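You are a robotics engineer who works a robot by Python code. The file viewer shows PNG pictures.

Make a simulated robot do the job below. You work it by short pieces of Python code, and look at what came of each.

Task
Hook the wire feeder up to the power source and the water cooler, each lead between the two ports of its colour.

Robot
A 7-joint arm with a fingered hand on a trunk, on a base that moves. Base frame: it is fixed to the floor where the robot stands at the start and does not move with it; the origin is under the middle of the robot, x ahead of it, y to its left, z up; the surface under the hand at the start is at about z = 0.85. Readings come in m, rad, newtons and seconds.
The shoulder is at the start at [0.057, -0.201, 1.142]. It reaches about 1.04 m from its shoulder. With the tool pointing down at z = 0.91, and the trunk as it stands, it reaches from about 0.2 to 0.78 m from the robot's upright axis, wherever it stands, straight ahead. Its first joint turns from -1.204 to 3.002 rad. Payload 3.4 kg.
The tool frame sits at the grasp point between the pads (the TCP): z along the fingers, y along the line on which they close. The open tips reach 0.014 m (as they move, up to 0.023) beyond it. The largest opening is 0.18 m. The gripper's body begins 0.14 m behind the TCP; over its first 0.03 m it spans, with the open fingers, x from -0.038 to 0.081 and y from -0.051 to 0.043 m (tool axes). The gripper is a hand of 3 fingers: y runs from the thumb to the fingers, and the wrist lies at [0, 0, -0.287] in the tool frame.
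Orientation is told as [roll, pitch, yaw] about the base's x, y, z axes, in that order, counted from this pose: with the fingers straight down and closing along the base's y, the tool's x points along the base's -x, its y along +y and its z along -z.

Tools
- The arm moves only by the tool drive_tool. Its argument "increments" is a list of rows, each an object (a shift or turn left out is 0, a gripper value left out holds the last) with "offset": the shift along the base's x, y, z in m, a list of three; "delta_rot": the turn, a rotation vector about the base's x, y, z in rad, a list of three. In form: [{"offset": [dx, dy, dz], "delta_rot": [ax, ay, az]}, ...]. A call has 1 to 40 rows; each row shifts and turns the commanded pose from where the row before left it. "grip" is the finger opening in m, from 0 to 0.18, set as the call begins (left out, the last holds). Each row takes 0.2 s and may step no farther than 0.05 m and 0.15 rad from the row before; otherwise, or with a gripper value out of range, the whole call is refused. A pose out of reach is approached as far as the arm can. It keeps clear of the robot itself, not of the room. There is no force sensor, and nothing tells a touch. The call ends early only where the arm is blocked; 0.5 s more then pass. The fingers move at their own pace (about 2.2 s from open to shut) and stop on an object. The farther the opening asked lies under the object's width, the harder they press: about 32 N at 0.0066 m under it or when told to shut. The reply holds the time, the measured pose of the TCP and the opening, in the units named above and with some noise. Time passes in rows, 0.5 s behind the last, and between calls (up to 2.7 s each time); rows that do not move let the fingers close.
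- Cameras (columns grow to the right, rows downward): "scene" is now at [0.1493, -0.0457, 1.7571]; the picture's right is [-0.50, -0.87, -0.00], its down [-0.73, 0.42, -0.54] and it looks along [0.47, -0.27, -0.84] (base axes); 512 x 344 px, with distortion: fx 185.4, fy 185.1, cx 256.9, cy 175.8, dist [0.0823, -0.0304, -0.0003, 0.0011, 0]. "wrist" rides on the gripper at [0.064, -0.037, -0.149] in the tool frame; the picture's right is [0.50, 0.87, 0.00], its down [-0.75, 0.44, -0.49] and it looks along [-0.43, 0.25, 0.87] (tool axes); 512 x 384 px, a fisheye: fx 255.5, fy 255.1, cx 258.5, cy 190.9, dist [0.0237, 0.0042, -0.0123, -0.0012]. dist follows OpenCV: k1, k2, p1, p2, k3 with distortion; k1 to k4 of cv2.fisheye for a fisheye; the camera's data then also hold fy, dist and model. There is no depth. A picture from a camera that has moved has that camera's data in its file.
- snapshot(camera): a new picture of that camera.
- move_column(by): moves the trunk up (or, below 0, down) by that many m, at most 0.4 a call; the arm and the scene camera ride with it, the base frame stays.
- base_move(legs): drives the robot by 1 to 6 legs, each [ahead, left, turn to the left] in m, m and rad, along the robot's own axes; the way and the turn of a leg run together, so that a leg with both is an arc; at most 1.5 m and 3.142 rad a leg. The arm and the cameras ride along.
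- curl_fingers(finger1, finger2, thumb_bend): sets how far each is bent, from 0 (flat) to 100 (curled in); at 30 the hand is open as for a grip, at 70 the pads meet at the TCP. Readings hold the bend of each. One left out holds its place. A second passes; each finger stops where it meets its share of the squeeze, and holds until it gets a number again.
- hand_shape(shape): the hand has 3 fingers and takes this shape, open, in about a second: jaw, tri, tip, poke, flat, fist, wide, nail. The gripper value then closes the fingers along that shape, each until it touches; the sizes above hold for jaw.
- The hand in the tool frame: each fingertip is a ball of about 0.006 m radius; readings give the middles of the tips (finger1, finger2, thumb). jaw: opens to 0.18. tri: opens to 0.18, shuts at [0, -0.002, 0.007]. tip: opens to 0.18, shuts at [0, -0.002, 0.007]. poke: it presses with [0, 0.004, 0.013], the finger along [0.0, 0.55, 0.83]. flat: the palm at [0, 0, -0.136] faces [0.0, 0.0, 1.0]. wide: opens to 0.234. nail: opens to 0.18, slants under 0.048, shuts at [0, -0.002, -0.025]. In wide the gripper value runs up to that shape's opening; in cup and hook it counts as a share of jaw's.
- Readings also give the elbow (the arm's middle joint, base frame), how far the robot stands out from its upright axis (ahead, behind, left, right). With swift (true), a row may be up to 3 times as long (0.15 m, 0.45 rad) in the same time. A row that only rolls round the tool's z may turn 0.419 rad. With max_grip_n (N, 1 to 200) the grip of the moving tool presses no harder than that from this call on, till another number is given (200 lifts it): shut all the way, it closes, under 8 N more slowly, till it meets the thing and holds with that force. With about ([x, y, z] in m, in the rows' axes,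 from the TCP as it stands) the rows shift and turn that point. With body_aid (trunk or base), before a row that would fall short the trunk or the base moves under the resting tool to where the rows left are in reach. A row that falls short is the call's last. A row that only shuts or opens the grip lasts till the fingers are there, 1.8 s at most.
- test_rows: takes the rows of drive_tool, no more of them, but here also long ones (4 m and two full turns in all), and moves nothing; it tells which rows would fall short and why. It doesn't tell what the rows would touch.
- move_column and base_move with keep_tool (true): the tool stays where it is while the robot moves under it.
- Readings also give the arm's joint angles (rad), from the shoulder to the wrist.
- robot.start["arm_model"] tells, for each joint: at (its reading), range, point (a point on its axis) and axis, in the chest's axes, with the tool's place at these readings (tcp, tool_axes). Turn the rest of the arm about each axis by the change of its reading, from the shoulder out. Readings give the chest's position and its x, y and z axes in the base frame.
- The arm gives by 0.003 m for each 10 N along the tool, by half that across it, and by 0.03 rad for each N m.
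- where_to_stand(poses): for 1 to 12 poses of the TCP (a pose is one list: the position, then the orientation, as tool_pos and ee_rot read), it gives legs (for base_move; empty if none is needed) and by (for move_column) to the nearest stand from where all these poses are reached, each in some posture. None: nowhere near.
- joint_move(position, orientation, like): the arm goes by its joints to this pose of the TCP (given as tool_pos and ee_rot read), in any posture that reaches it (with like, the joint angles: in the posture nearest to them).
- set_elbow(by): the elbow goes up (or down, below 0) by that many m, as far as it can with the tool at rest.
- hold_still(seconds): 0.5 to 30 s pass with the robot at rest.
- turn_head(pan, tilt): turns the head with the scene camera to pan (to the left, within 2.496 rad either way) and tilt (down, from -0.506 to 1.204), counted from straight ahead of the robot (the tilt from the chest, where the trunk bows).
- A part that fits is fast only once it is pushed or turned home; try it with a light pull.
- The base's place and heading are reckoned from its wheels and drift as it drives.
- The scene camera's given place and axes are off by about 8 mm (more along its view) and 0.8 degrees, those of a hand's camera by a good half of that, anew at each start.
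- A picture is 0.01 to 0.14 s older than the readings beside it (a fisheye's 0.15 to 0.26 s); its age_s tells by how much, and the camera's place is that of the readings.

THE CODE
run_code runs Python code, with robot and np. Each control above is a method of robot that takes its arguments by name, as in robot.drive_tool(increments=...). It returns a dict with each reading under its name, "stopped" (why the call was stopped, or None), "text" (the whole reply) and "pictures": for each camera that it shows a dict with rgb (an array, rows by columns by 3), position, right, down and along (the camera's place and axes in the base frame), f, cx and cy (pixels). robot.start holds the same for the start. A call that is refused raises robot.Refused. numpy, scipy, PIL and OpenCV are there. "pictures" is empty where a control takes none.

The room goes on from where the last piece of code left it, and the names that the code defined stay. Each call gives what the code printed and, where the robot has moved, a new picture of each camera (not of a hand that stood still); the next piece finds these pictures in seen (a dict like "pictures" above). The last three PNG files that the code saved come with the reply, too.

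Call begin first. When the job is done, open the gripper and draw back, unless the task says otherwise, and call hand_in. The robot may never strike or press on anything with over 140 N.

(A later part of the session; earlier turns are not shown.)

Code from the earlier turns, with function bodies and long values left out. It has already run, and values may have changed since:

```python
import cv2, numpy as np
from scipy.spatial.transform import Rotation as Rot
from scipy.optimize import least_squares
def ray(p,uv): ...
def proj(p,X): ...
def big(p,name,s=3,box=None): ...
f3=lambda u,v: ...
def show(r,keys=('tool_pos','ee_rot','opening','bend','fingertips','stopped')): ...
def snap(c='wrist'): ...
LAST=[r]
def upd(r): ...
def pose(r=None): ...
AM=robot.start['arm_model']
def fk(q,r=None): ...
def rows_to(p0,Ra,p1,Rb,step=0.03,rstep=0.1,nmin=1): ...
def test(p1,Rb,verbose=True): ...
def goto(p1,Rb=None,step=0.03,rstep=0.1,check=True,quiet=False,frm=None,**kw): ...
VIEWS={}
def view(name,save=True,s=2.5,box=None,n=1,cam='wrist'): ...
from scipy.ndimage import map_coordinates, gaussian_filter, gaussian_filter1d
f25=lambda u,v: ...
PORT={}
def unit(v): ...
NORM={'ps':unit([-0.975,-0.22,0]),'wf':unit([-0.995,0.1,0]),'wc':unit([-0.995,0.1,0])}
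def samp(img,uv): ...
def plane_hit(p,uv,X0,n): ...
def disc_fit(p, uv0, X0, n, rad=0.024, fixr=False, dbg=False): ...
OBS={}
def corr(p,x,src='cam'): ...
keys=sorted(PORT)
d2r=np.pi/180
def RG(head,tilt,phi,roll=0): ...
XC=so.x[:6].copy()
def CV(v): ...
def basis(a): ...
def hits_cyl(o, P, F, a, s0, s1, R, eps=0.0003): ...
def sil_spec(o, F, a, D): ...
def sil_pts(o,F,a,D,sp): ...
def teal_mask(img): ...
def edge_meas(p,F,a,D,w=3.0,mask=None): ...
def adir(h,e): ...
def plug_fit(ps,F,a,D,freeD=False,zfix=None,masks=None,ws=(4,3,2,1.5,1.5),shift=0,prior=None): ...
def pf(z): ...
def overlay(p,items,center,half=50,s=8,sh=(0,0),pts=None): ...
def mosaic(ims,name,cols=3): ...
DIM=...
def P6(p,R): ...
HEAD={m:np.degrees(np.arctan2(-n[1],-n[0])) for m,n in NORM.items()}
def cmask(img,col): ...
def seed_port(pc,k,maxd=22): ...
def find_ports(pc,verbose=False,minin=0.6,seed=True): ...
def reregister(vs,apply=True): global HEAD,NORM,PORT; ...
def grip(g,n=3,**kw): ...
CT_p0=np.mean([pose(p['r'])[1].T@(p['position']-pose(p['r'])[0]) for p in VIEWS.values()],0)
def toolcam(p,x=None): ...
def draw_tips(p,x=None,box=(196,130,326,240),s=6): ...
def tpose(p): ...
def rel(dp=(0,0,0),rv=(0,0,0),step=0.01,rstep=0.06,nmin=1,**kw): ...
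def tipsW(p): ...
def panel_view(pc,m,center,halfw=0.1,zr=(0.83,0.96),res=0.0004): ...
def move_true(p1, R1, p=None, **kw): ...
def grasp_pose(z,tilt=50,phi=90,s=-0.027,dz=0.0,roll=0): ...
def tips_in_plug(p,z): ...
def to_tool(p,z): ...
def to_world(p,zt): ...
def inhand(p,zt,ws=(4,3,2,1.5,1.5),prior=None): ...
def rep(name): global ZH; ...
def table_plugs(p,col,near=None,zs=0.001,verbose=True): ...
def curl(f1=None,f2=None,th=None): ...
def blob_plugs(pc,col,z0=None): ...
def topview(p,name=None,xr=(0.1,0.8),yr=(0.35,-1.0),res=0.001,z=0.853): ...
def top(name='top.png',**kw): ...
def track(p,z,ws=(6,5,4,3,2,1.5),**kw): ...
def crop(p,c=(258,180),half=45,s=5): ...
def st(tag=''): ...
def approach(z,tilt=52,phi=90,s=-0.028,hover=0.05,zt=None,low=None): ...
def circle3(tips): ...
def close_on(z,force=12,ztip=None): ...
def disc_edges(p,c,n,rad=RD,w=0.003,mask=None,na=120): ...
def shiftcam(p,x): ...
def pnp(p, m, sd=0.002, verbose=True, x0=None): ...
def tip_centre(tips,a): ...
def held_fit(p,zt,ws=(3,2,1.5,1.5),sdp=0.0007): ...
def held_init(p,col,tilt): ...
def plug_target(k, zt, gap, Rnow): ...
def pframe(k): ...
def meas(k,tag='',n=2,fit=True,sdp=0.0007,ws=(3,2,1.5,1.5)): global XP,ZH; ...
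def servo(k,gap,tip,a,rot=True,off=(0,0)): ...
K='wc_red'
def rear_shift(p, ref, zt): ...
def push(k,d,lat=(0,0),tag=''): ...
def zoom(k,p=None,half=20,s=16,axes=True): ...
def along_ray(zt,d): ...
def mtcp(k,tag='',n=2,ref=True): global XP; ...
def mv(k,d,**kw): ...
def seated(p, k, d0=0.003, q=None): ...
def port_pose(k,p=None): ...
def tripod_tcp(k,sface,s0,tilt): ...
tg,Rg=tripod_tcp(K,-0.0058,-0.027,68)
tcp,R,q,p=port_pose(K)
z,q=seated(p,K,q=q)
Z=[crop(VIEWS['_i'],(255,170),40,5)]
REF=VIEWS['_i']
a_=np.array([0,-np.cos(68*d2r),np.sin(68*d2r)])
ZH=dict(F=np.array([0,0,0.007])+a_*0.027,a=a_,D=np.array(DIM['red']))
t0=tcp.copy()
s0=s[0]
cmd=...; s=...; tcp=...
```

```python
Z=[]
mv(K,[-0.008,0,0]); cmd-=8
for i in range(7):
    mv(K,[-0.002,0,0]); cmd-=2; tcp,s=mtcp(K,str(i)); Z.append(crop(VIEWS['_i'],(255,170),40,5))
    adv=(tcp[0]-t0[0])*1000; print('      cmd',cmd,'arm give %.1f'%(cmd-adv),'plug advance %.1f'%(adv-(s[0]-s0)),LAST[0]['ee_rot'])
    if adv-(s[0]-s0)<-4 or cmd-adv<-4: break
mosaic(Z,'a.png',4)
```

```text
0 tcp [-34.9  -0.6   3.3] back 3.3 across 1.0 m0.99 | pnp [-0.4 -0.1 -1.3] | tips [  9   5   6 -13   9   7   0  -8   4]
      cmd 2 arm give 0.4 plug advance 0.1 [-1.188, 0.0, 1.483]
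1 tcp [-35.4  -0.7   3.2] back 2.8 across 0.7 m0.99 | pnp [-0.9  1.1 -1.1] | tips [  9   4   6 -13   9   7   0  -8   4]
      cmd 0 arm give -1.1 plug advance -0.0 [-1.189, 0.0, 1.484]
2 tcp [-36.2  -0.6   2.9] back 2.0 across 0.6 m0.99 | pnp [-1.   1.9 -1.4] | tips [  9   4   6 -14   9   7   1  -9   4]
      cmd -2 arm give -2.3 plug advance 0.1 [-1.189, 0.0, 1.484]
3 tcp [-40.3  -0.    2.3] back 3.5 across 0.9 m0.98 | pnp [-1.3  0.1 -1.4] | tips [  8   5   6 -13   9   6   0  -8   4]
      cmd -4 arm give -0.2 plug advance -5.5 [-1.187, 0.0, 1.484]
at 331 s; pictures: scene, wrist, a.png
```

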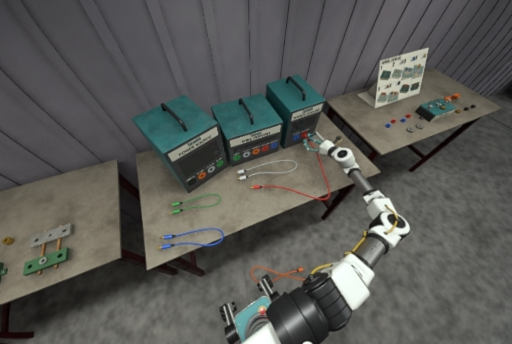

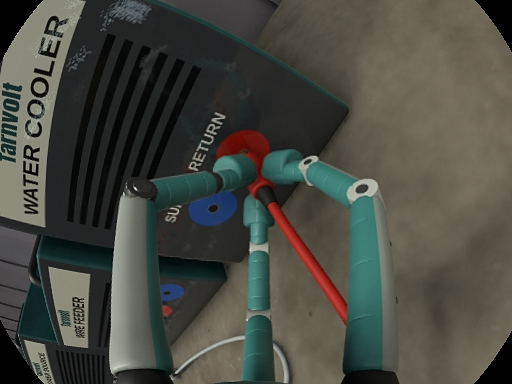

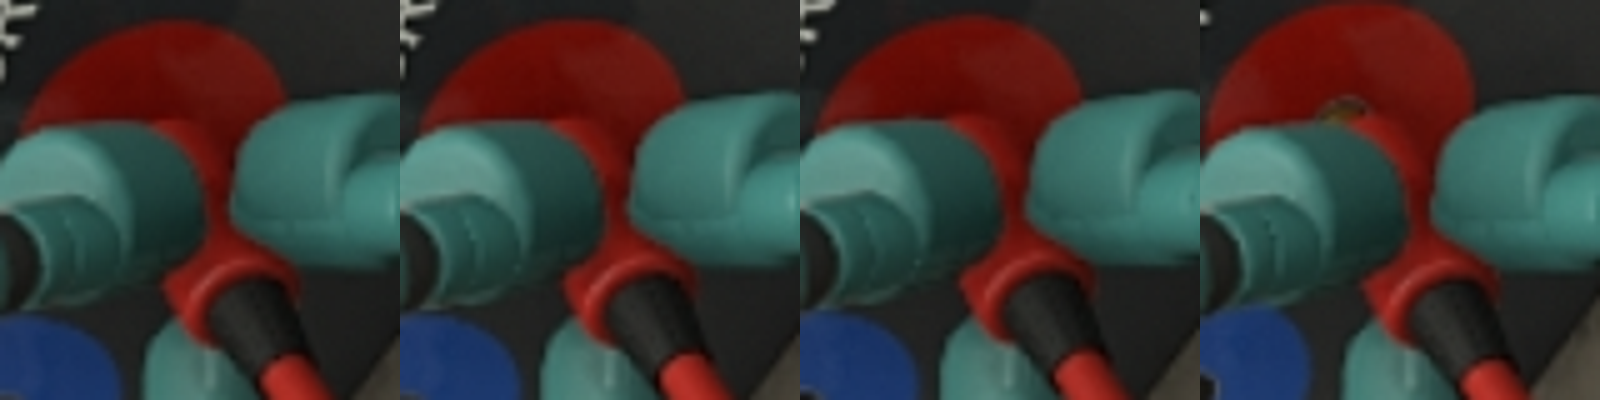

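```python
def rear_px(p,ref,zt):
    c=proj(toolcam(ref),zt['F']-zt['a']*(zt['D'][1]+0.003)); x0,y0=np.round(c).astype(int); h=9; m=14
    f=lambda im:cv2.resize(im.astype(np.float32),None,fx=6,fy=6,interpolation=cv2.INTER_CUBIC)
    T=f(ref['rgb'][y0-h:y0+h,x0-h:x0+h]); I=f(p['rgb'][y0-h-m:y0+h+m,x0-h-m:x0+h+m])
    r=cv2.matchTemplate(I,T,cv2.TM_CCOEFF_NORMED); _,mx,_,l=cv2.minMaxLoc(r)
    return c+np.array(l)/6-m
def axis_depth(k,q,uv):
    B=pframe(k); o=B@(q['position']-PORT[k]); d=B@ray(q,uv); t=-(o[1:]@d[1:])/(d[1:]@d[1:]); X=o+t*d
    return X[0],np.cross(d[1:]/np.linalg.norm(d[1:]),X[1:]) if False else (d[1]*X[2]-d[2]*X[1])/np.linalg.norm(d[1:])
def pstep(k,d,lat=(0,0),rv=(0,0,0)):
    global cmd
    B=pframe(k)
    rel(B.T@np.array([d,lat[0],lat[1]]),B.T@np.array(rv,float),step=0.002); cmd+=d*1000
    tcp,R,q,p=port_pose(k); s,e=axis_depth(k,q,rear_px(p,REF,ZH)); adv=(tcp[0]-t0[0])*1000
    gap=-(s+ZH['D'][1]+0.003)*1000
    print(f"cmd {cmd:5.1f} tcp {np.round(tcp*1000,1)} give {cmd-adv:5.1f} gap {gap:5.2f} side {e*1000:4.1f} | tips {np.round(np.array(p['r']['fingertips'])*1000,0).ravel().astype(int)}")
    return tcp,cmd-adv,gap
for i in range(14):
    tcp,give,gap=pstep(K,0.001)
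    if give>5: break
```

```text
cmd  -3.0 tcp [-40.1  -0.2   2.3] give   0.6 gap 10.75 side -1.0 | tips [  8   5   6 -13   9   6   0  -8   3]
cmd  -2.0 tcp [-40.1  -0.    2.3] give   1.6 gap 10.93 side -1.0 | tips [  8   5   6 -13   9   6   0  -7   3]
cmd  -1.0 tcp [-39.9   0.    2.5] give   2.4 gap 10.88 side -1.0 | tips [  8   5   6 -14  10   6   0  -7   4]
cmd   0.0 tcp [-39.2   0.1   2.9] give   2.7 gap 10.74 side -1.1 | tips [ 10   6   6 -13  10   7   0  -7   4]
cmd   1.0 tcp [-39.1   0.1   2.8] give   3.6 gap 10.67 side -1.1 | tips [ 10   6   6 -13  10   7   0  -7   4]
cmd   2.0 tcp [-38.   -0.2   2.8] give   3.5 gap  9.72 side -1.4 | tips [ 10   6   6 -13  10   7   0  -7   4]
cmd   3.0 tcp [-37.7  -0.3   2.8] give   4.2 gap  9.58 side -1.6 | tips [ 10   6   6 -13  10   7   0  -7   4]
cmd   4.0 tcp [-37.5  -0.1   2.8] give   5.0 gap  9.62 side -1.4 | tips [ 10   6   6 -13  10   7   0  -7   4]
cmd   5.0 tcp [-37.2  -0.4   2.9] give   5.7 gap  9.29 side -1.7 | tips [ 10   6   6 -13  10   7   0  -6   3]
at 340 s; pictures: scene, wrist
```

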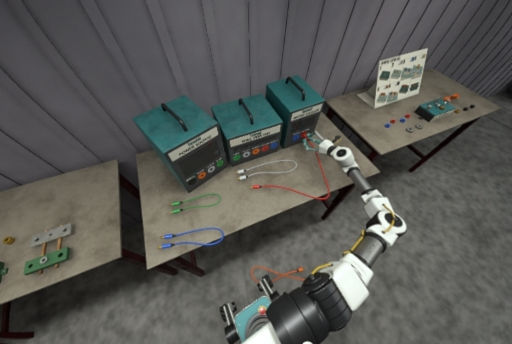

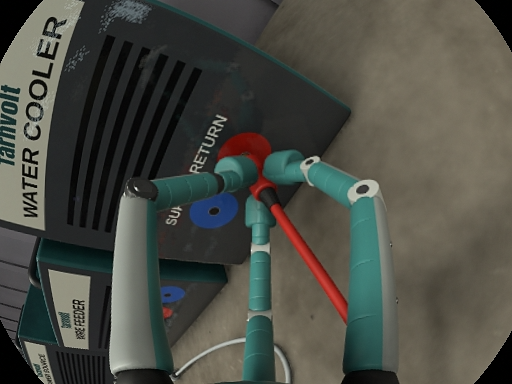

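```python
Z=[]
for lat in [(0,0.001),(0,0.001),(0,0.001),(0,-0.001),(0,-0.002),(0.0015,0),(-0.003,0),(0.0015,0),(0,-0.0015),(0,0.0015)]:
    print(lat,end=' '); tcp,give,gap=pstep(K,0.0,lat); Z.append(crop(VIEWS['_i'],(255,170),40,4))
mosaic(Z,'a.png',5)
```

```text
(0, 0.001) cmd   5.0 tcp [-36.2  -0.6   3.2] give   4.7 gap  7.79 side -1.5 | tips [ 10   6   6 -13  10   7   0  -6   3]
(0, 0.001) cmd   5.0 tcp [-36.   -0.5   3.5] give   4.5 gap  7.29 side -1.3 | tips [ 10   6   6 -13  10   7   0  -6   3]
(0, 0.001) cmd   5.0 tcp [-35.9  -0.7   3.8] give   4.3 gap  6.97 side -1.2 | tips [ 10   6   6 -13  10   7   0  -6   3]
(0, -0.001) cmd   5.0 tcp [-36.   -0.4   3.7] give   4.5 gap  7.06 side -1.0 | tips [ 10   6   6 -13  10   7   0  -7   3]
(0, -0.002) cmd   5.0 tcp [-36.2  -0.7   3.5] give   4.7 gap  7.10 side -1.0 | tips [ 10   6   6 -13  10   7   0  -7   3]
(0.0015, 0) cmd   5.0 tcp [-36.2  -0.4   3.3] give   4.7 gap  7.40 side -1.1 | tips [ 10   6   6 -13  10   7   0  -7   3]
(-0.003, 0) cmd   5.0 tcp [-36.1  -0.9   3.4] give   4.6 gap  7.15 side -1.3 | tips [  8   6   6 -14  10   7   0  -7   3]
(0.0015, 0) cmd   5.0 tcp [-36.   -0.7   3.4] give   4.5 gap  7.08 side -1.3 | tips [  9   6   5 -14  10   7   0  -7   3]
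(0, -0.0015) cmd   5.0 tcp [-36.1  -0.7   3.2] give   4.6 gap  7.25 side -1.2 | tips [  9   6   5 -14  10   7   0  -7   3]
(0, 0.0015) cmd   5.0 tcp [-36.1  -0.5   3.3] give   4.6 gap  7.23 side -1.2 | tips [  9   6   5 -13  11   7   0  -7   3]
at 350 s; pictures: scene, wrist, a.png
```

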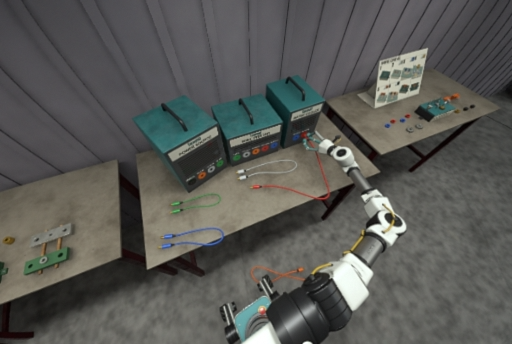

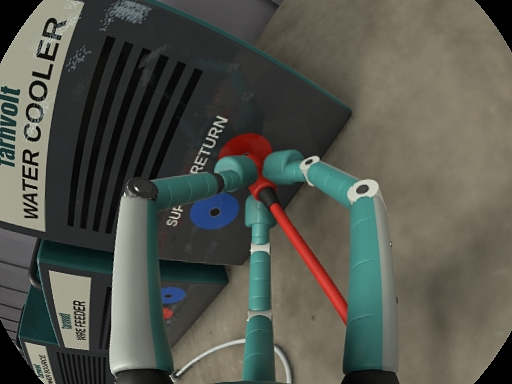

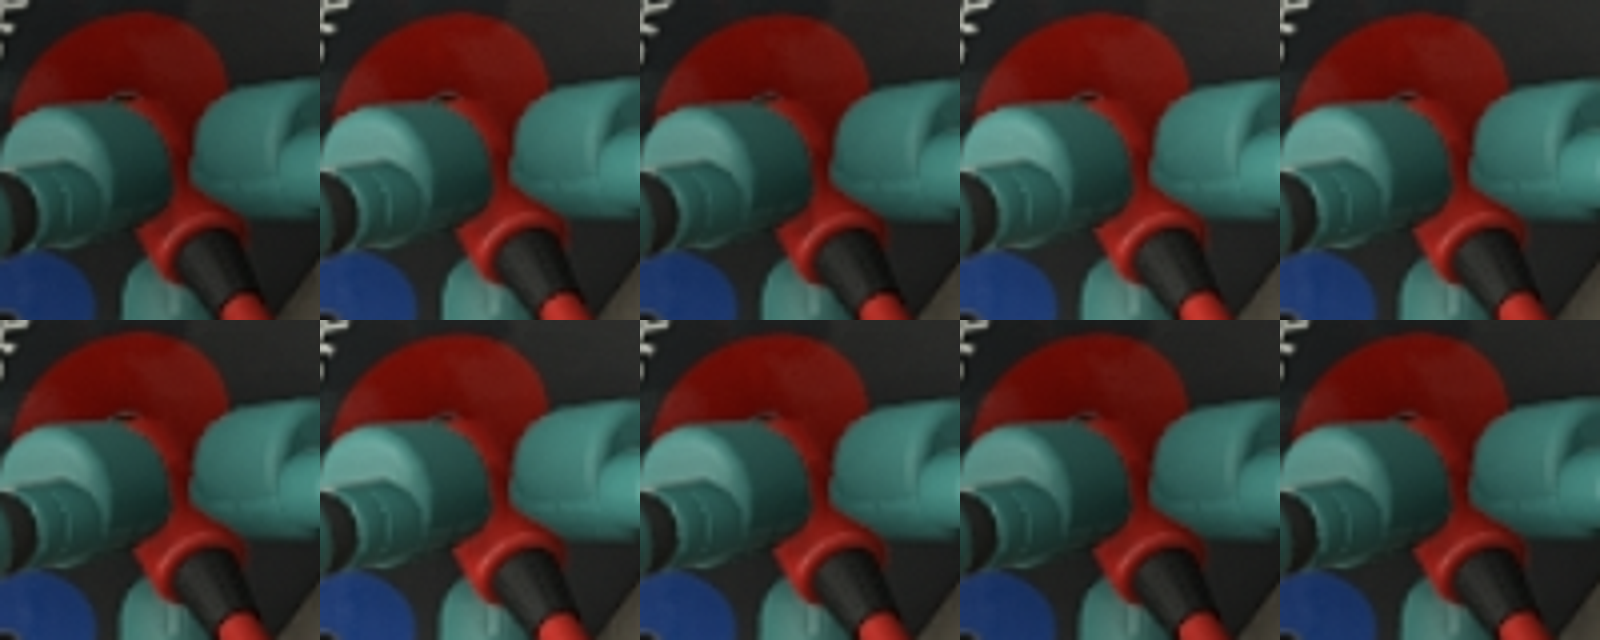

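```python
def wig(k,d,amp=0.0015):
    global cmd
    B=pframe(k); pts=[(0,amp),(amp,0),(0,-amp),(-amp,0),(0,amp),(0,0)]; rows=[]; prev=np.zeros(2)
    for i,pt in enumerate(pts):
        dl=np.array(pt)-prev; prev=np.array(pt)
        rows.append({"offset":(B.T@np.array([d if i==0 else 0,*dl])).tolist()}); rows.append({"offset":[0,0,0]})
    upd(robot.drive_tool(increments=rows)); cmd+=d*1000
    return pstep(k,0)
Z=[]
for i in range(10):
    tcp,give,gap=wig(K,0.0015); Z.append(crop(VIEWS['_i'],(255,170),40,4))
    if give>10: break
mosaic(Z,'a.png',5)
```

```text
cmd   6.5 tcp [-35.7  -0.7   3.6] give   5.7 gap  6.88 side -1.3 | tips [  9   6   5 -13  11   7   0  -7   3]
cmd   8.0 tcp [-35.4  -0.6   3.8] give   6.9 gap  6.39 side -1.1 | tips [  9   5   6 -13  11   7   0  -7   3]
cmd   9.5 tcp [-34.6  -0.8   4. ] give   7.6 gap  5.88 side -1.2 | tips [  9   5   6 -13  11   8   0  -6   3]
cmd  11.0 tcp [-28.9  12.2   4.8] give   3.4 gap -6.97 side 15.1 | tips [ -7 -15   0  -1  -3   4   0  12   0]
cmd  12.5 tcp [-24.8   7.3   3.8] give   0.8 gap -7.40 side  7.8 | tips [-24 -25 -10  21 -13  -6   0  29  -9]
cmd  14.0 tcp [-23.6   7.5   3.8] give   1.1 gap -8.45 side  8.2 | tips [-25 -26 -10  21 -13  -6   0  31  -8]
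cmd  15.5 tcp [-22.9   7.3   4. ] give   1.9 gap -9.19 side  8.9 | tips [-25 -26 -10  21 -13  -6   0  33 -10]
cmd  17.0 tcp [-22.1   7.4   3.8] give   2.6 gap -9.81 side  9.1 | tips [-26 -26 -11  22 -13  -6   0  33 -10]
cmd  18.5 tcp [-20.6   7.5   3.7] give   2.6 gap -11.17 side  9.7 | tips [-26 -26 -11  22 -13  -6   0  34 -11]
cmd  20.0 tcp [-19.6   7.5   4. ] give   3.1 gap -12.17 side 10.1 | tips [-26 -26 -13  22 -14  -7   0  35 -12]
at 383 s; pictures: scene, wrist, a.png
```

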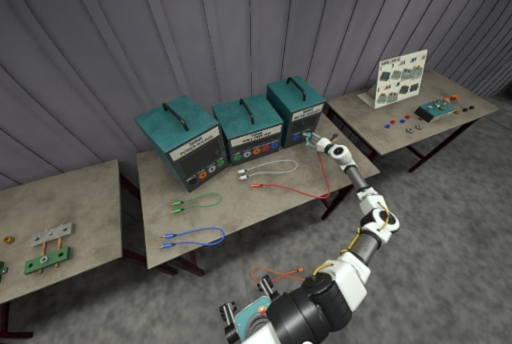

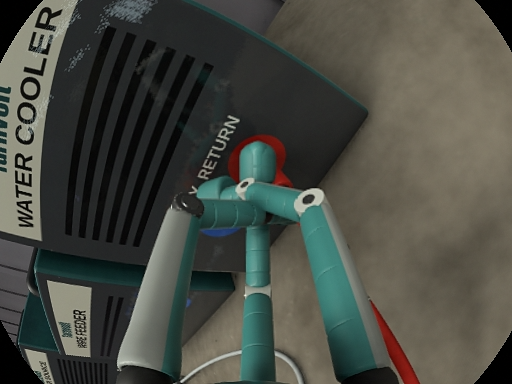

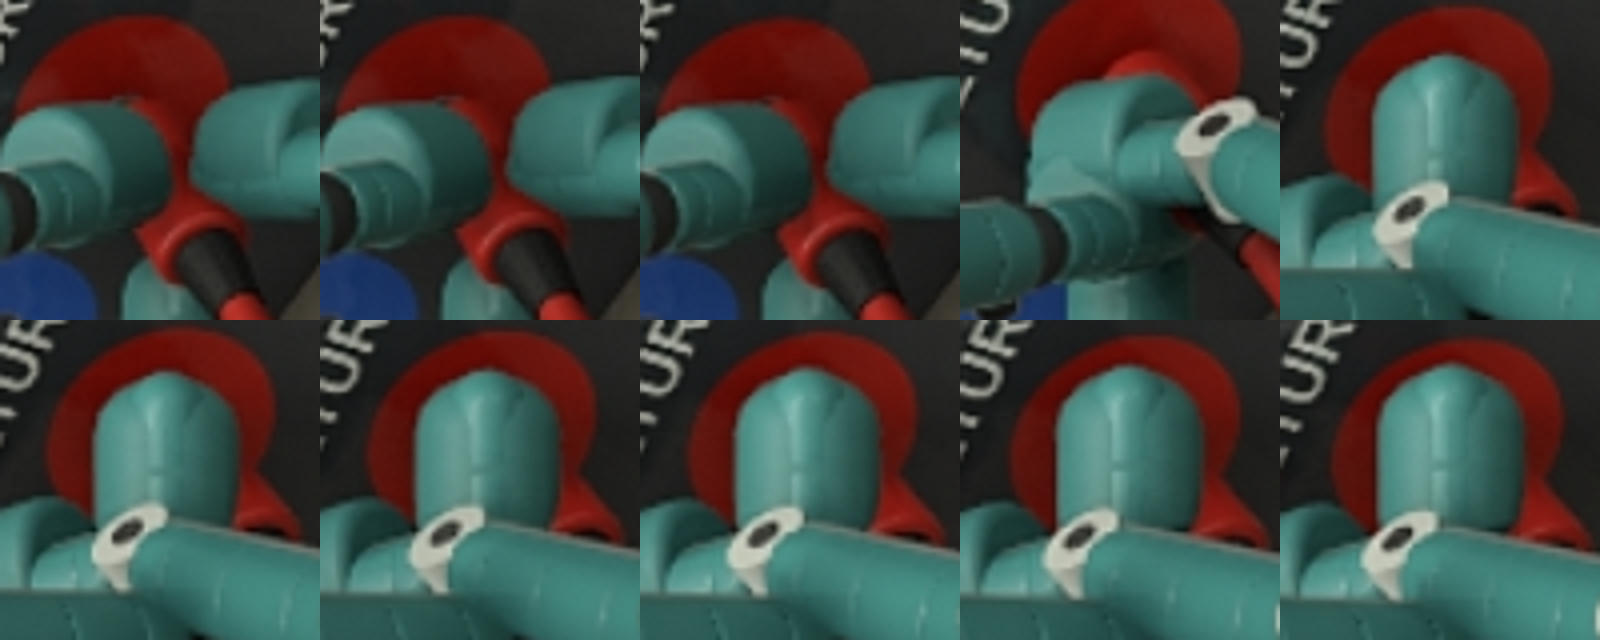

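```python
mv(K,[-0.004,0.010,0.008],step=0.003,max_grip_n=3); show(LAST[0],('fingertips',))
mv(K,[-0.004,0.006,0.03],step=0.004); mv(K,[-0.03,0,0.015],step=0.006)
upd(robot.hand_shape(shape='tri')) if False else None
grip(0.06,max_grip_n=8); grip(0.06); show(LAST[0],('fingertips',))
p=view('j0',True,n=4); z,q=seated(p,K)
# a view from nearly above, to see the gap
t,R=tpose(p)
Rv=RG(HEAD['wc'],40,150); tv=PORT[K]+NORM['wc']*0.06+[0,0,0.06]
goto(tv+NORM['wc']*0.02,Rv,step=0.01,rstep=0.08)
goto(tv,Rv,step=0.01)
p=view('j1',True,n=4); z,q=seated(p,K)
mosaic([overlay(q,[z],proj(q,PORT[K]),45,8),np.clip(255*(overlay(q,[],proj(q,PORT[K]),45,8)/255.)**0.6,0,255).astype(np.uint8)],'a.png')
```

```text
fingertips=[[0.001, -0.0094, 0.0047], [-0.0063, -0.0014, 0.0078], [-0.0001, 0.0087, 0.0023]]
fingertips=[[0.0322, 0.0181, 0.0075], [-0.0326, 0.0179, 0.0077], [-0.0004, -0.0372, 0.0073]]
  pnp [-0.89  0.15 -1.58] [ 0.0007  0.0007 -0.0012] {'wc_blue': 100, 'wc_red': 74} dr [0.09 0.1 ] rms 0.12
wc_red front face [-4.68 -0.22 -0.16] rear [-40.12  -1.64   1.33] rms 0.16 29
at [ 0.5378 -0.7296  0.986 ] err mm [-3.1  0.9  1.7] rot err [ 0.006  0.002 -0.003] q [-0.36, 1.922, 0.044, 1.026, -0.661, 0.745, -1.674]
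at [ 0.5613 -0.7312  0.9837] err mm [ 0.5  1.1 -0.6] rot err [-0.006 -0.001  0.004] q [-0.515, 1.965, 0.129, 0.949, -0.56, 0.738, -1.735]
  pnp [-3.4  -1.29 -1.32] [-0.0007  0.0006 -0.0041] {'wc_blue': 78, 'wc_red': 63} dr [0.07 0.09] rms 0.15
wc_red front face [ 0.95 -0.07  0.  ] rear [-32.95  -0.69 -10.54] rms 0.19 35
at 399 s; pictures: scene, wrist, j0.png, j1.png, a.png
```

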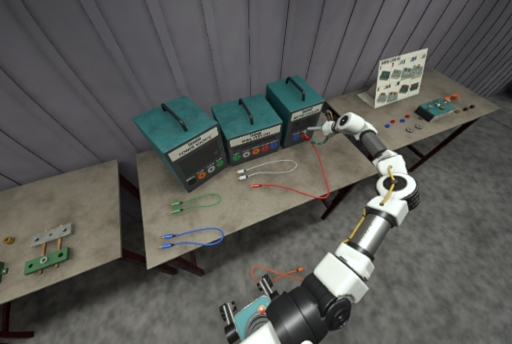

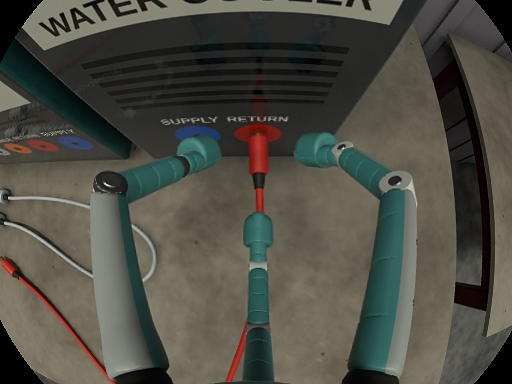

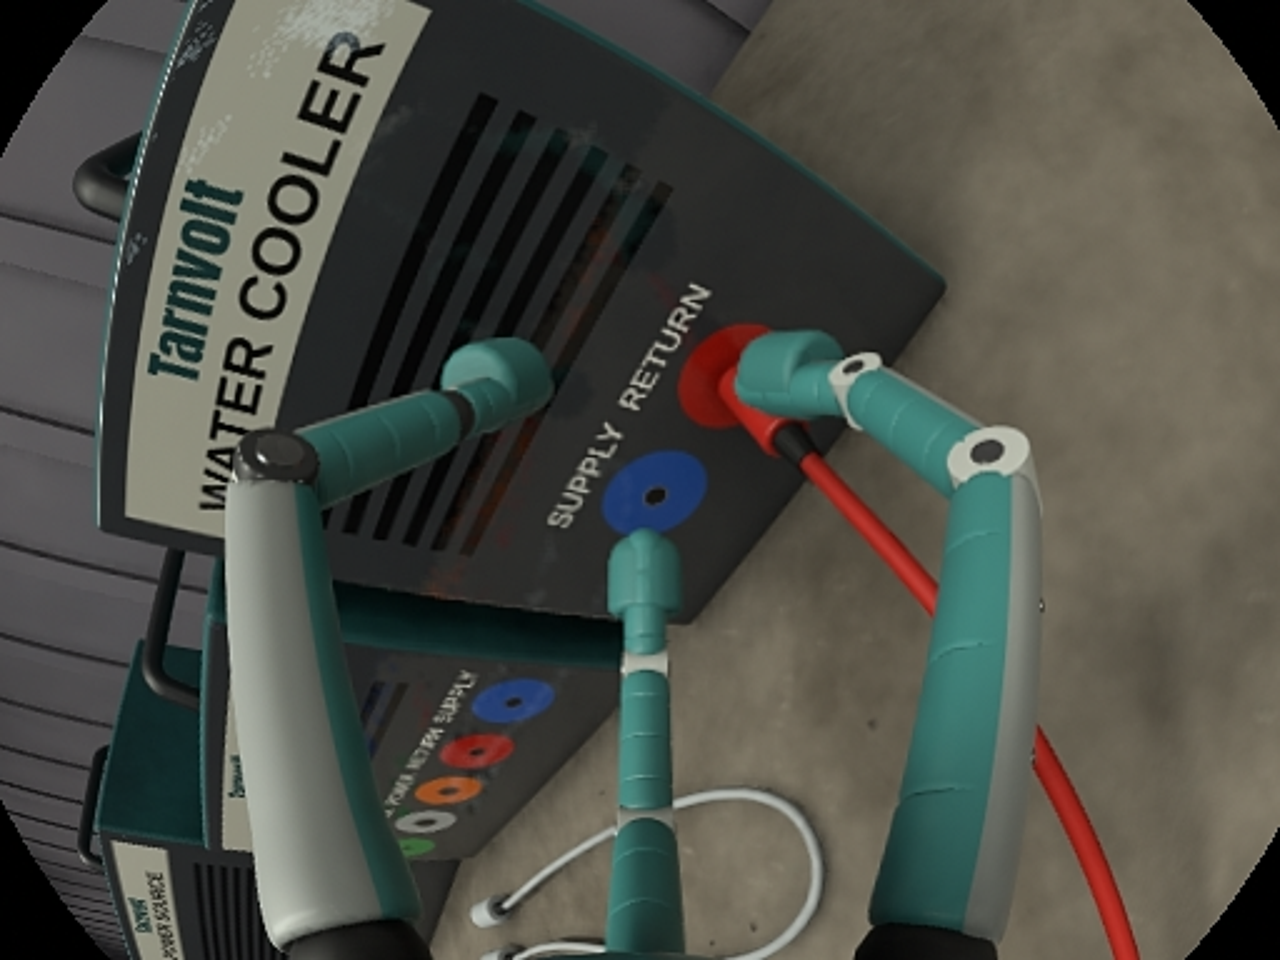

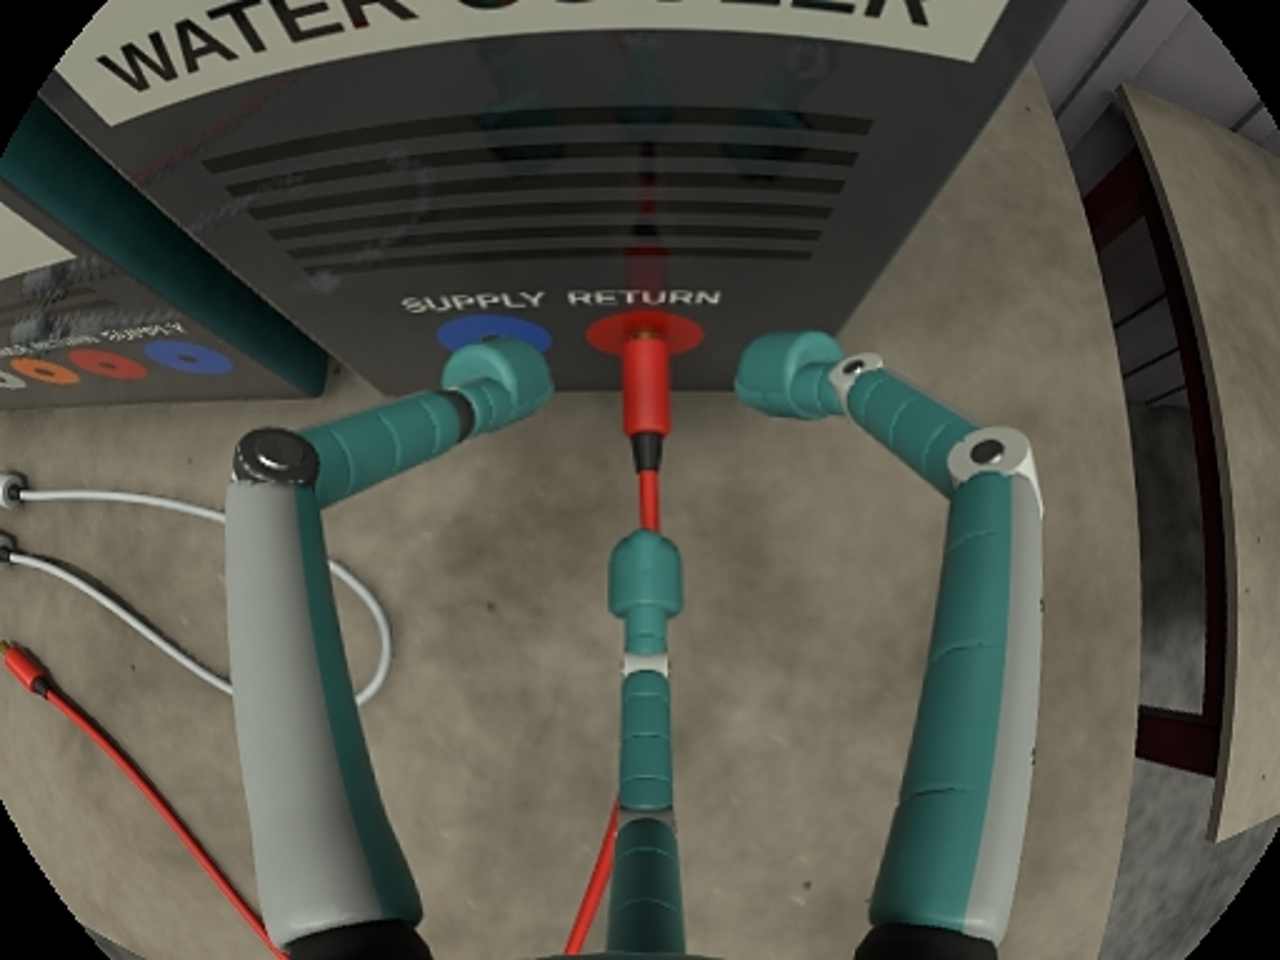

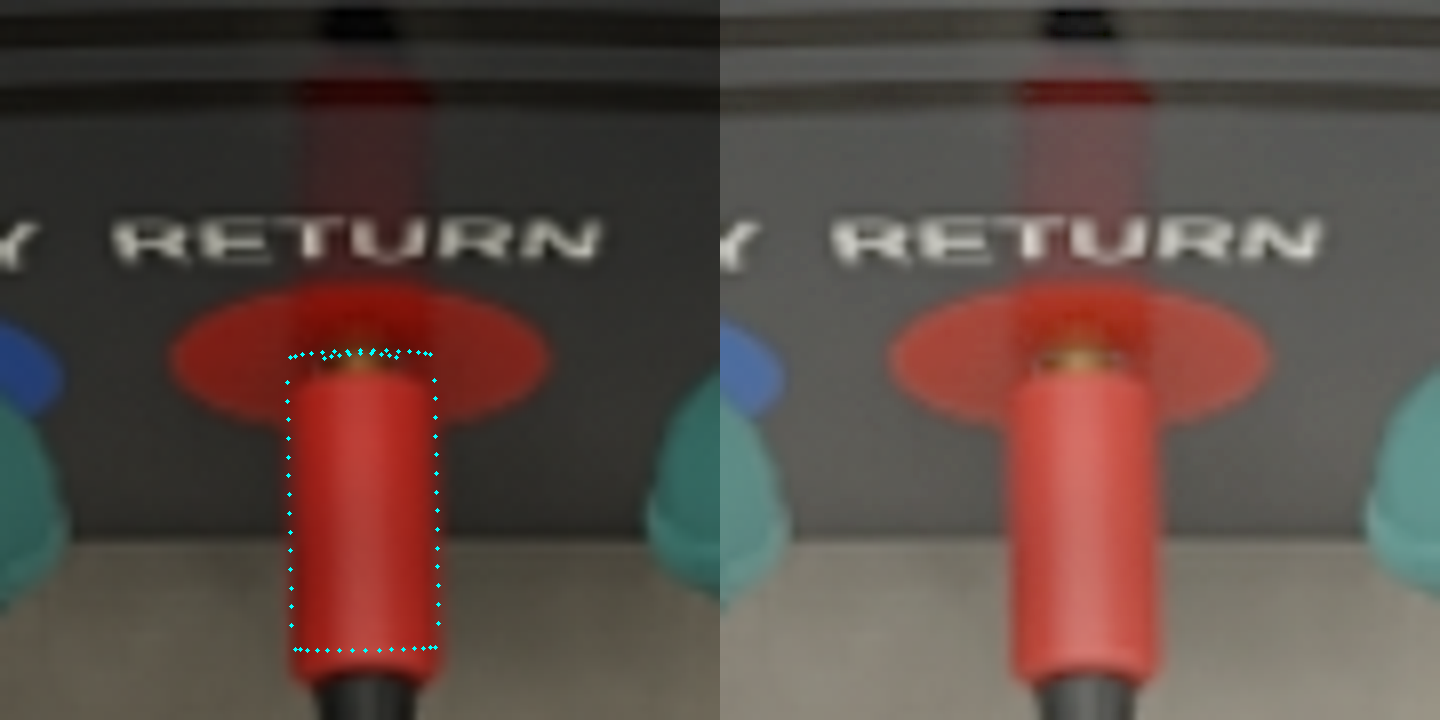

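```python
XC_old=XC.copy()
OB2={v:find_ports(CV(v)) for v in ['v9','v10','i0','j0','j1','g5'] if v in VIEWS}
print({v:list(o) for v,o in OB2.items()})
def runBA(zprior,zsd):
    c=np.array([0.65,-0.4,0.92])
    def res(x):
        out=[]; X=x[10:].reshape(-1,3)
        for grp,OB in enumerate((OBS,OB2)):
            Xg=X if grp else Rot.from_euler('z',x[9]).apply(X-c)+c+x[6:9]
            for v,o in OB.items():
                q=corr(VIEWS[v],x[:6],'cam')
                for k,uv in o.items(): out.append(proj(q,Xg[keys.index(k)])-uv)
        return np.r_[np.ravel(out),(x[2]-zprior)/zsd*0.5,x[8]/0.001]
    so=least_squares(res,np.r_[XC_old,np.zeros(4),np.ravel([PORT[k] for k in keys])],x_scale=1e-3)
    print('XC',so.x[:6],so.x[6:10],'rms',np.sqrt(np.mean(so.fun[:-2]**2)),'z',so.x[12::3]); return so.x
xa=runBA(-0.0075,0.1); xb=runBA(-0.0075,1e-5)
for x in (XC_old,xa[:6],xb[:6]): print(toolcam(VIEWS['v12'],x)['position'])
Xn=XC_old.copy(); Xn[2]=-0.0075
mosaic([np.hstack([draw_tips(VIEWS['f30'],x,(200,135,320,235),5),draw_tips(VIEWS['v12'],x,(238,235,278,335),5)]) for x in (Xn,xb[:6])],'a.png',2)
```

```text
{'v9': ['ps_green', 'ps_orange', 'ps_white', 'wf_blue', 'wf_green', 'wf_orange', 'wf_red', 'wf_white'], 'v10': ['ps_green', 'ps_orange', 'ps_white'], 'i0': ['wc_red'], 'j0': ['wc_blue', 'wf_blue', 'wf_orange', 'wf_red', 'wf_white'], 'j1': ['wc_red'], 'g5': ['ps_green', 'ps_orange', 'ps_white', 'wf_green']}
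XC [ 0.0008 -0.004  -0.0114 -0.0054  0.0003  0.0045] [ 0.0006  0.0003 -0.     -0.0019] rms 0.34935329416965233 z [0.9245 0.9247 0.9246 0.9247 0.9242 0.9245 0.9246 0.9244 0.9244 0.9249]
XC [ 0.0034 -0.0061 -0.0075 -0.0082 -0.0036  0.0019] [ 0.001   0.0006 -0.0001 -0.0022] rms 0.5228768087889303 z [0.9213 0.9218 0.9222 0.9217 0.9212 0.9212 0.9207 0.9211 0.9211 0.9217]
[ 0.0735 -0.0409 -0.1552]
[ 0.0722 -0.0405 -0.1561]
[ 0.0734 -0.0382 -0.1517]
at 399 s; pictures: a.png
```

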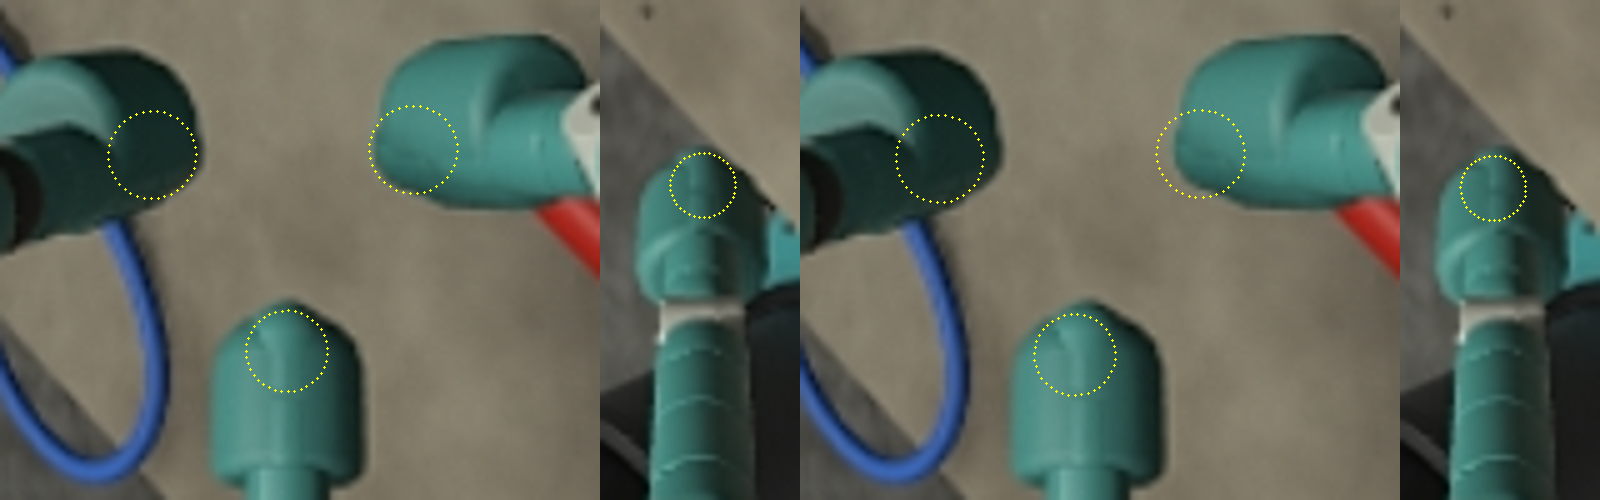

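```python
XC=xa[:6].copy()
for i,k in enumerate(keys): PORT[k]=xa[10+3*i:13+3*i].copy()
zm=np.mean([PORT[k][2] for k in keys])
# tidy each row: even 0.06 spacing on a level line
for m,order in {'ps':['ps_green','ps_white','ps_orange'],'wf':['wf_blue','wf_red','wf_orange','wf_white','wf_green'],'wc':['wc_red','wc_blue']}.items():
    P_=np.array([PORT[k] for k in order]); t=np.arange(len(order))-(len(order)-1)/2
    d=unit(np.r_[(t@P_)[:2],0]); c=P_.mean(0); c[2]=zm
    for k,ti in zip(order,t): print(k,np.round((PORT[k]-(c+0.06*ti*d))*1000,2),end=' '); PORT[k]=c+0.06*ti*d
    NORM[m]=unit([-d[1],d[0],0]); HEAD[m]=np.degrees(np.arctan2(-NORM[m][1],-NORM[m][0])); print(m,HEAD[m])
for v in ('j0','j1','i0'): pnp(VIEWS[v],'wc')
for v in ('v9',): pnp(VIEWS[v],'wf')
for v in ('v10',): pnp(VIEWS[v],'ps')
for v in ('t0','t4','t8'):
    z=plug_fit([CV(v)],[0.49,-0.136,0.858],adir(73.7*d2r,0),DIM['red'],ws=(4,3,2,1.5)); print(v,pf(z),tipsW(VIEWS[v])[:2,2])
vs=['v10','v11','v12','t0','t4']
z=plug_fit([CV(v) for v in vs],[0.49,-0.136,0.858],adir(73.7*d2r,0),DIM['red'],True,shift=0.7,ws=(3,2,1.5,1.5)); print(pf(z),z['sh'].ravel())
for v,m,k in [('v9','wf','wf_red'),('v10','ps','ps_white'),('j0','wc','wc_blue')]:
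    q,_=pnp(VIEWS[v],m,verbose=False); I,us,zs=panel_view(q,m,PORT[k],0.01)
    prof=I.mean(1)[:,1]; g=gaussian_filter1d(prof,1.5,order=1); sel=(zs<0.87); print(v,k,'edge z',zs[sel][g[sel].argmax()])
```

```text
ps_green [ 0.06 -0.   -0.06] ps_white [-0.1  -0.09  0.08] ps_orange [0.04 0.09 0.16] ps 13.30075910415196
wf_blue [-0.15  0.15 -0.07] wf_red [ 0.24  0.27 -0.18] wf_orange [ 0.28  0.09 -0.19] wf_white [-0.56 -0.44  0.4 ] wf_green [ 0.19 -0.07  0.05] wf -6.148224667641149
wc_red [ 0.01  0.14 -0.35] wc_blue [-0.01 -0.14  0.15] wc -3.7377875193002135
  pnp [ 0.04 -0.61  0.7 ] [-0.0034  0.0006  0.0046] {'wc_blue': 100, 'wc_red': 74} dr [0.16 0.09] rms 0.16
  pnp [-0.79 -1.01 -0.52] [-0.004  -0.0013  0.0111] {'wc_blue': 78, 'wc_red': 64} dr [0.09 0.1 ] rms 0.15
  pnp [ 0.42 -0.33  0.36] [-0.0025 -0.0011  0.0041] {'wc_blue': 27, 'wc_red': 109} dr [0.18 0.18] rms 0.16
  pnp [ 0.53  0.12 -0.53] [-0.0023 -0.0022  0.0013] {'wf_blue': 120, 'wf_orange': 83, 'wf_red': 120, 'wf_white': 120} dr [0.11 0.18 0.08 0.21] rms 0.14
  pnp [-0.71  0.16  0.29] [-0.0013 -0.0013  0.0033] {'ps_green': 120, 'ps_orange': 66, 'ps_white': 120} dr [0.17 0.16 0.19] rms 0.15
t0 F=[ 0.4894 -0.1363  0.8572] head=73.6 elev=-0.2 D=[ 9.  35.5  4.4 18. ] rms=0.18 n=65 sd=[0.05 0.06 0.34],[0.1 0.9] [0.8711 0.8707]
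t4 F=[ 0.4888 -0.1368  0.858 ] head=73.6 elev=-0.3 D=[ 9.  35.5  4.4 18. ] rms=0.19 n=65 sd=[0.05 0.06 0.32],[0.1 0.8] [0.863  0.8626]
t8 F=[ 0.4884 -0.1373  0.8584] head=73.6 elev=-0.2 D=[ 9.  35.5  4.4 18. ] rms=0.17 n=65 sd=[0.05 0.05 0.28],[0.1 0.8] [0.8578 0.8574]
F=[ 0.4883 -0.1373  0.8626] head=73.6 elev=-0.7 D=[ 8.67 34.27  4.23 17.38] rms=0.16 n=309 sd=[0.24 0.26 0.72],[0.1 0.6] [ 1.3267 -0.7371  1.3132 -0.2408  0.7846  0.4905 -0.6933 -0.8714 -0.3694  0.2191]
v9 wf_red edge z 0.8536000000000117
v10 ps_white edge z 0.8536000000000117
j0 wc_blue edge z 0.8536000000000117
at 399 s; pictures: none, as the robot has not moved
```

```python
def set_head(m,h):
    ks=[k for k in keys if k[:2]==m]; c=np.mean([PORT[k] for k in ks],0); Rz=Rot.from_euler('z',(h-HEAD[m])*d2r)
    for k in ks: PORT[k]=Rz.apply(PORT[k]-c)+c
    NORM[m]=Rz.apply(NORM[m]); HEAD[m]=h
set_head('wc',-4.5)
RD=0.02295
ZT=0.8538
DIM['red']=DIM['blue']=[.00867,.0343,.00423,.0174]
CT_p0=CT_p0+0.0035*unit([-0.42,0.21,0.88])
def seated(p,k,q=None,ds=(0.0,0.003,0.006),verbose=True):
    if q is None: q,x=pnp(p,k[:2],verbose=False)
    n=NORM[k[:2]]; D=np.array(DIM[k[3:]]); D[3]=1e-4; D[2]=1e-3; best=None; B=pframe(k)
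    prior=lambda x:np.r_[(B@(x[:3]-PORT[k]))[1:]/0.0003*0.3,(B@adir(x[3],x[4]))[1:]/0.01*0.3]
    for d in ds:
        z=plug_fit([q],PORT[k]+n*d,-n,D,ws=(3,2,1.5),prior=prior); sc=z['rms']-0.004*z['n']
        if best is None or sc<best[0]: best=(sc,z)
    z=best[1]
    if verbose: print(k,'front face',np.round(B@(z['F']-PORT[k])*1000,2),'rear',np.round(B@(z['F']-z['a']*D[1]-PORT[k])*1000,2),'rms',round(z['rms'],2),z['n'])
    return z,q
o=[]
for v in ('j0','j1'):
    z,q=seated(VIEWS[v],K); o.append(overlay(q,[z],proj(q,PORT[K]),45,7))
mosaic(o,'a.png')
```

```text
wc_red front face [-4.1  -0.09 -0.09] rear [-38.4   -0.17  -0.14] rms 0.22 31
wc_red front face [-4.64 -0.24  0.11] rear [-38.94  -0.55   0.29] rms 0.21 49
at 399 s; pictures: a.png
```

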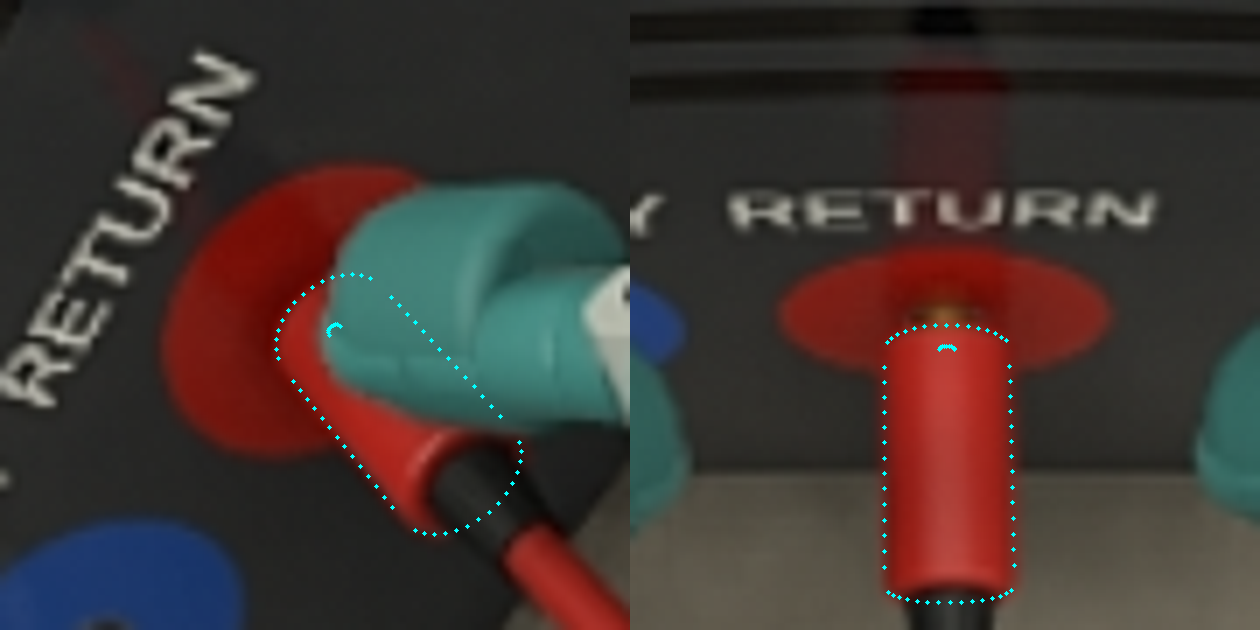

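```python
def arm_pts():
    _,_,pts,_=fk(LAST[0]['joint angles']); return pts[3:]
tv=PORT[K]+NORM['wc']*0.10+[0,0,0.05]
goto(tv,RG(HEAD['wc'],50,90),step=0.012,rstep=0.08)
grip(0.045,max_grip_n=8)
goto(PORT[K]+NORM['wc']*0.085+[0,0,0.03],RG(HEAD['wc'],75,90),step=0.01,rstep=0.05); print(arm_pts())
goto(PORT[K]+NORM['wc']*0.07+[0,0,0.012],RG(HEAD['wc'],86,90),step=0.006,rstep=0.04); print(arm_pts())
p=view('j2',True,n=2); big(snap('scene'),'s.png',5,(240,90,440,250))
```

```text
at [ 0.5263 -0.7284  0.9758] err mm [3.  0.1 1.3] rot err [-0.001 -0.     0.003] q [0.023, 1.841, -0.36, 1.239, -0.527, 0.48, -0.808]
at [ 0.536  -0.7292  0.9532] err mm [-2.3  0.5 -1.3] rot err [ 0.001  0.003 -0.006] q [2.368, 1.742, -2.503, 1.592, 0.867, 0.0, -2.56]
[[-0.0868 -0.5874  1.0935]
 [ 0.019  -0.6281  1.0604]
 [ 0.2563 -0.7035  1.0335]
 [ 0.3094 -0.7078  1.0193]]
would fall short: row 2 (row 2: joint 3, 7 at its end (1 is at the shoulder); short by 0.013 m and 0.105 rad; another posture of the arm reaches the last pose; with body_aid the robot looks for a place from which the rows are in reach)
fingertips at the last pose, as now bent (base frame): [[0.557, -0.756, 0.922], [0.561, -0.707, 0.922], [0.562, -0.732, 0.965]]
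Traceback (most recent call last):
  File "code55", line 8, in <module>
    goto(PORT[K]+NORM['wc']*0.07+[0,0,0.012],RG(HEAD['wc'],86,90),step=0.006,rstep=0.04); print(arm_pts())
    ~~~~^^^^^^^^^^^^^^^^^^^^^^^^^^^^^^^^^^^^^^^^^^^^^^^^^^^^^^^^^^^^^^^^^^^^^^^^^^^^^^^^
  File "code6", line 28, in goto
    if check and not test(p1,Rb): raise RuntimeError('not reachable')
                                  ^^^^^^^^^^^^^^^^^^^^^^^^^^^^^^^^^^^
RuntimeError: not reachable
at 407 s; pictures: scene, wrist
```

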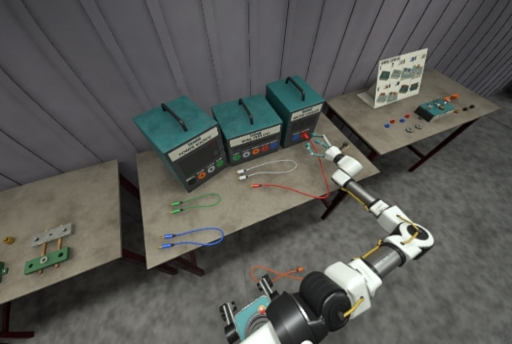

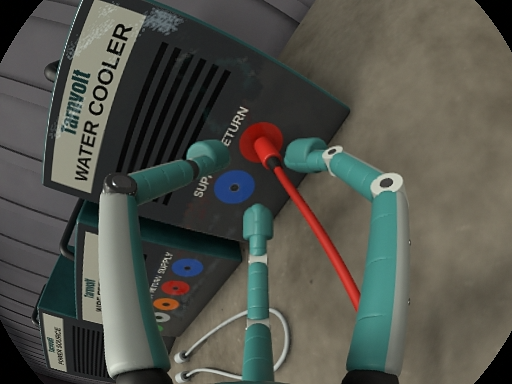

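```python
mv(K,[-0.02,0,0.03],step=0.008)
r=upd(robot.set_elbow(by=0.2)); print(r['text'])
print(test(PORT[K]+NORM['wc']*0.07+[0,0,0.012],RG(HEAD['wc'],86,90)))
```

```text
time: 408.8
tool_pos: [0.5167, -0.7289, 0.9836]
ee_rot: [-1.307, -0.002, 1.488]
opening: 0.0449
shape: tri
bend: [60.0, 60.0, 60.0]
fingertips: [[0.025, 0.0141, 0.0066], [-0.0252, 0.0151, 0.0075], [0.0002, -0.0293, 0.0071]]
joint angles: [1.894, 1.761, -2.044, 1.649, 0.775, 0.014, -2.416]
elbow: [-0.1047, -0.581, 1.116]
out of reach, approached as far as the arm can: row 1
trunk travel left (down, up): [-0.25, 0.293]
robot x, y, heading: [-0.1197, 0.0006, -0.008]
stands out: [0.662, 0.277, 0.24, 0.801]
chest position: [-0.0838, -0.009, 1.146]
chest axes: [[0.9922, 0.0004, -0.1244], [0.0004, 1.0, 0.0069], [0.1244, -0.0069, 0.9922]]
head pan, tilt: [-0.524, 0.991]
would fall short: row 2 (row 2: joint 3, 7 at its end (1 is at the shoulder); short by 0.021 m and 0.07 rad; another posture of the arm reaches the last pose; with body_aid the robot looks for a place from which the rows are in reach)
fingertips at the last pose, as now bent (base frame): [[0.557, -0.755, 0.922], [0.561, -0.705, 0.921], [0.562, -0.731, 0.965]]
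False
at 409 s; pictures: scene, wrist
```

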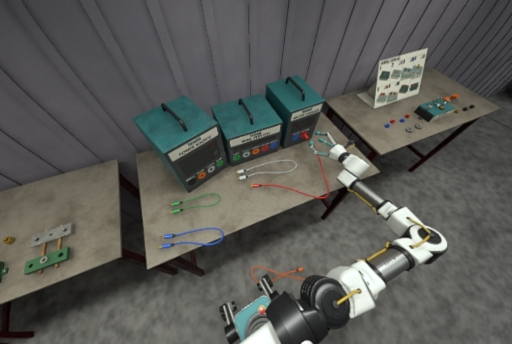

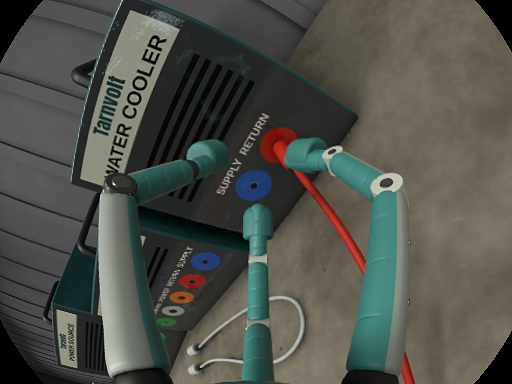

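```python
RNG=np.array(AM['range'])
def ik(p,R,q0,elbow_z=None,r=None):
    def f(q):
        t,Rt,pts,_=fk(q,r)
        o=[(t-p)*100,Rot.from_matrix(Rt@R.T).as_rotvec()*30,(q-np.array(q0))*0.05]
        if elbow_z is not None: o.append([(pts[3,2]-elbow_z)*5])
        return np.concatenate(o)
    so=least_squares(f,np.clip(q0,RNG[:,0]+0.06,RNG[:,1]-0.06),bounds=(RNG[:,0]+0.05,RNG[:,1]-0.05))
    return so.x,np.linalg.norm(so.fun[:6]),fk(so.x,r)[2]
goto([0.47,-0.70,1.02],RG(-4.5,45,90),step=0.012,rstep=0.05)
r=upd(robot.set_elbow(by=0.15)); print(r['joint angles'],r['elbow'])
pt=PORT[K]+NORM['wc']*0.05; 
for ez in (1.15,1.2,1.25,1.3):
    q,e,pts=ik(pt,RG(-4.5,88,90),[0.8,1.5,-0.8,1.3,-2,0.5,0.3],ez); print(ez,q,round(e,3),pts[3])
rr=robot.test_rows(increments=rows_to(*pose(),pt+[-0.02,0,0.012],RG(-4.5,86,90),0.01,0.05)); print(rr['text'])
```

```text
at [ 0.4697 -0.6999  1.0202] err mm [-0.3  0.1  0.2] rot err [ 0.004  0.    -0.005] q [0.016, 2.32, -0.778, 1.625, 0.524, 0.394, -1.473]
[-0.185, 2.503, -0.833, 1.702, 1.108, 0.515, -1.88] [0.044, -0.4496, 1.4165]
1.15 [ 1.9712  1.3848 -2.5156  1.0002 -1.93   -0.6474  0.6792] 0.001 [ 0.027  -0.5772  1.1406]
1.2 [ 1.9715  1.3848 -2.5156  1.0003 -1.9304 -0.6471  0.6795] 0.006 [ 0.027  -0.5772  1.1406]
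1.25 [ 1.9718  1.3849 -2.5156  1.0004 -1.9308 -0.6468  0.6797] 0.011 [ 0.027  -0.5772  1.1407]
1.3 [ 1.9721  1.385  -2.5156  1.0005 -1.9313 -0.6465  0.68  ] 0.016 [ 0.027  -0.5772  1.1407]
every row is in reach
fingertips at the last pose, as now bent (base frame): [[0.558, -0.756, 0.922], [0.562, -0.706, 0.92], [0.563, -0.731, 0.964]]
at 413 s; pictures: scene, wrist
```

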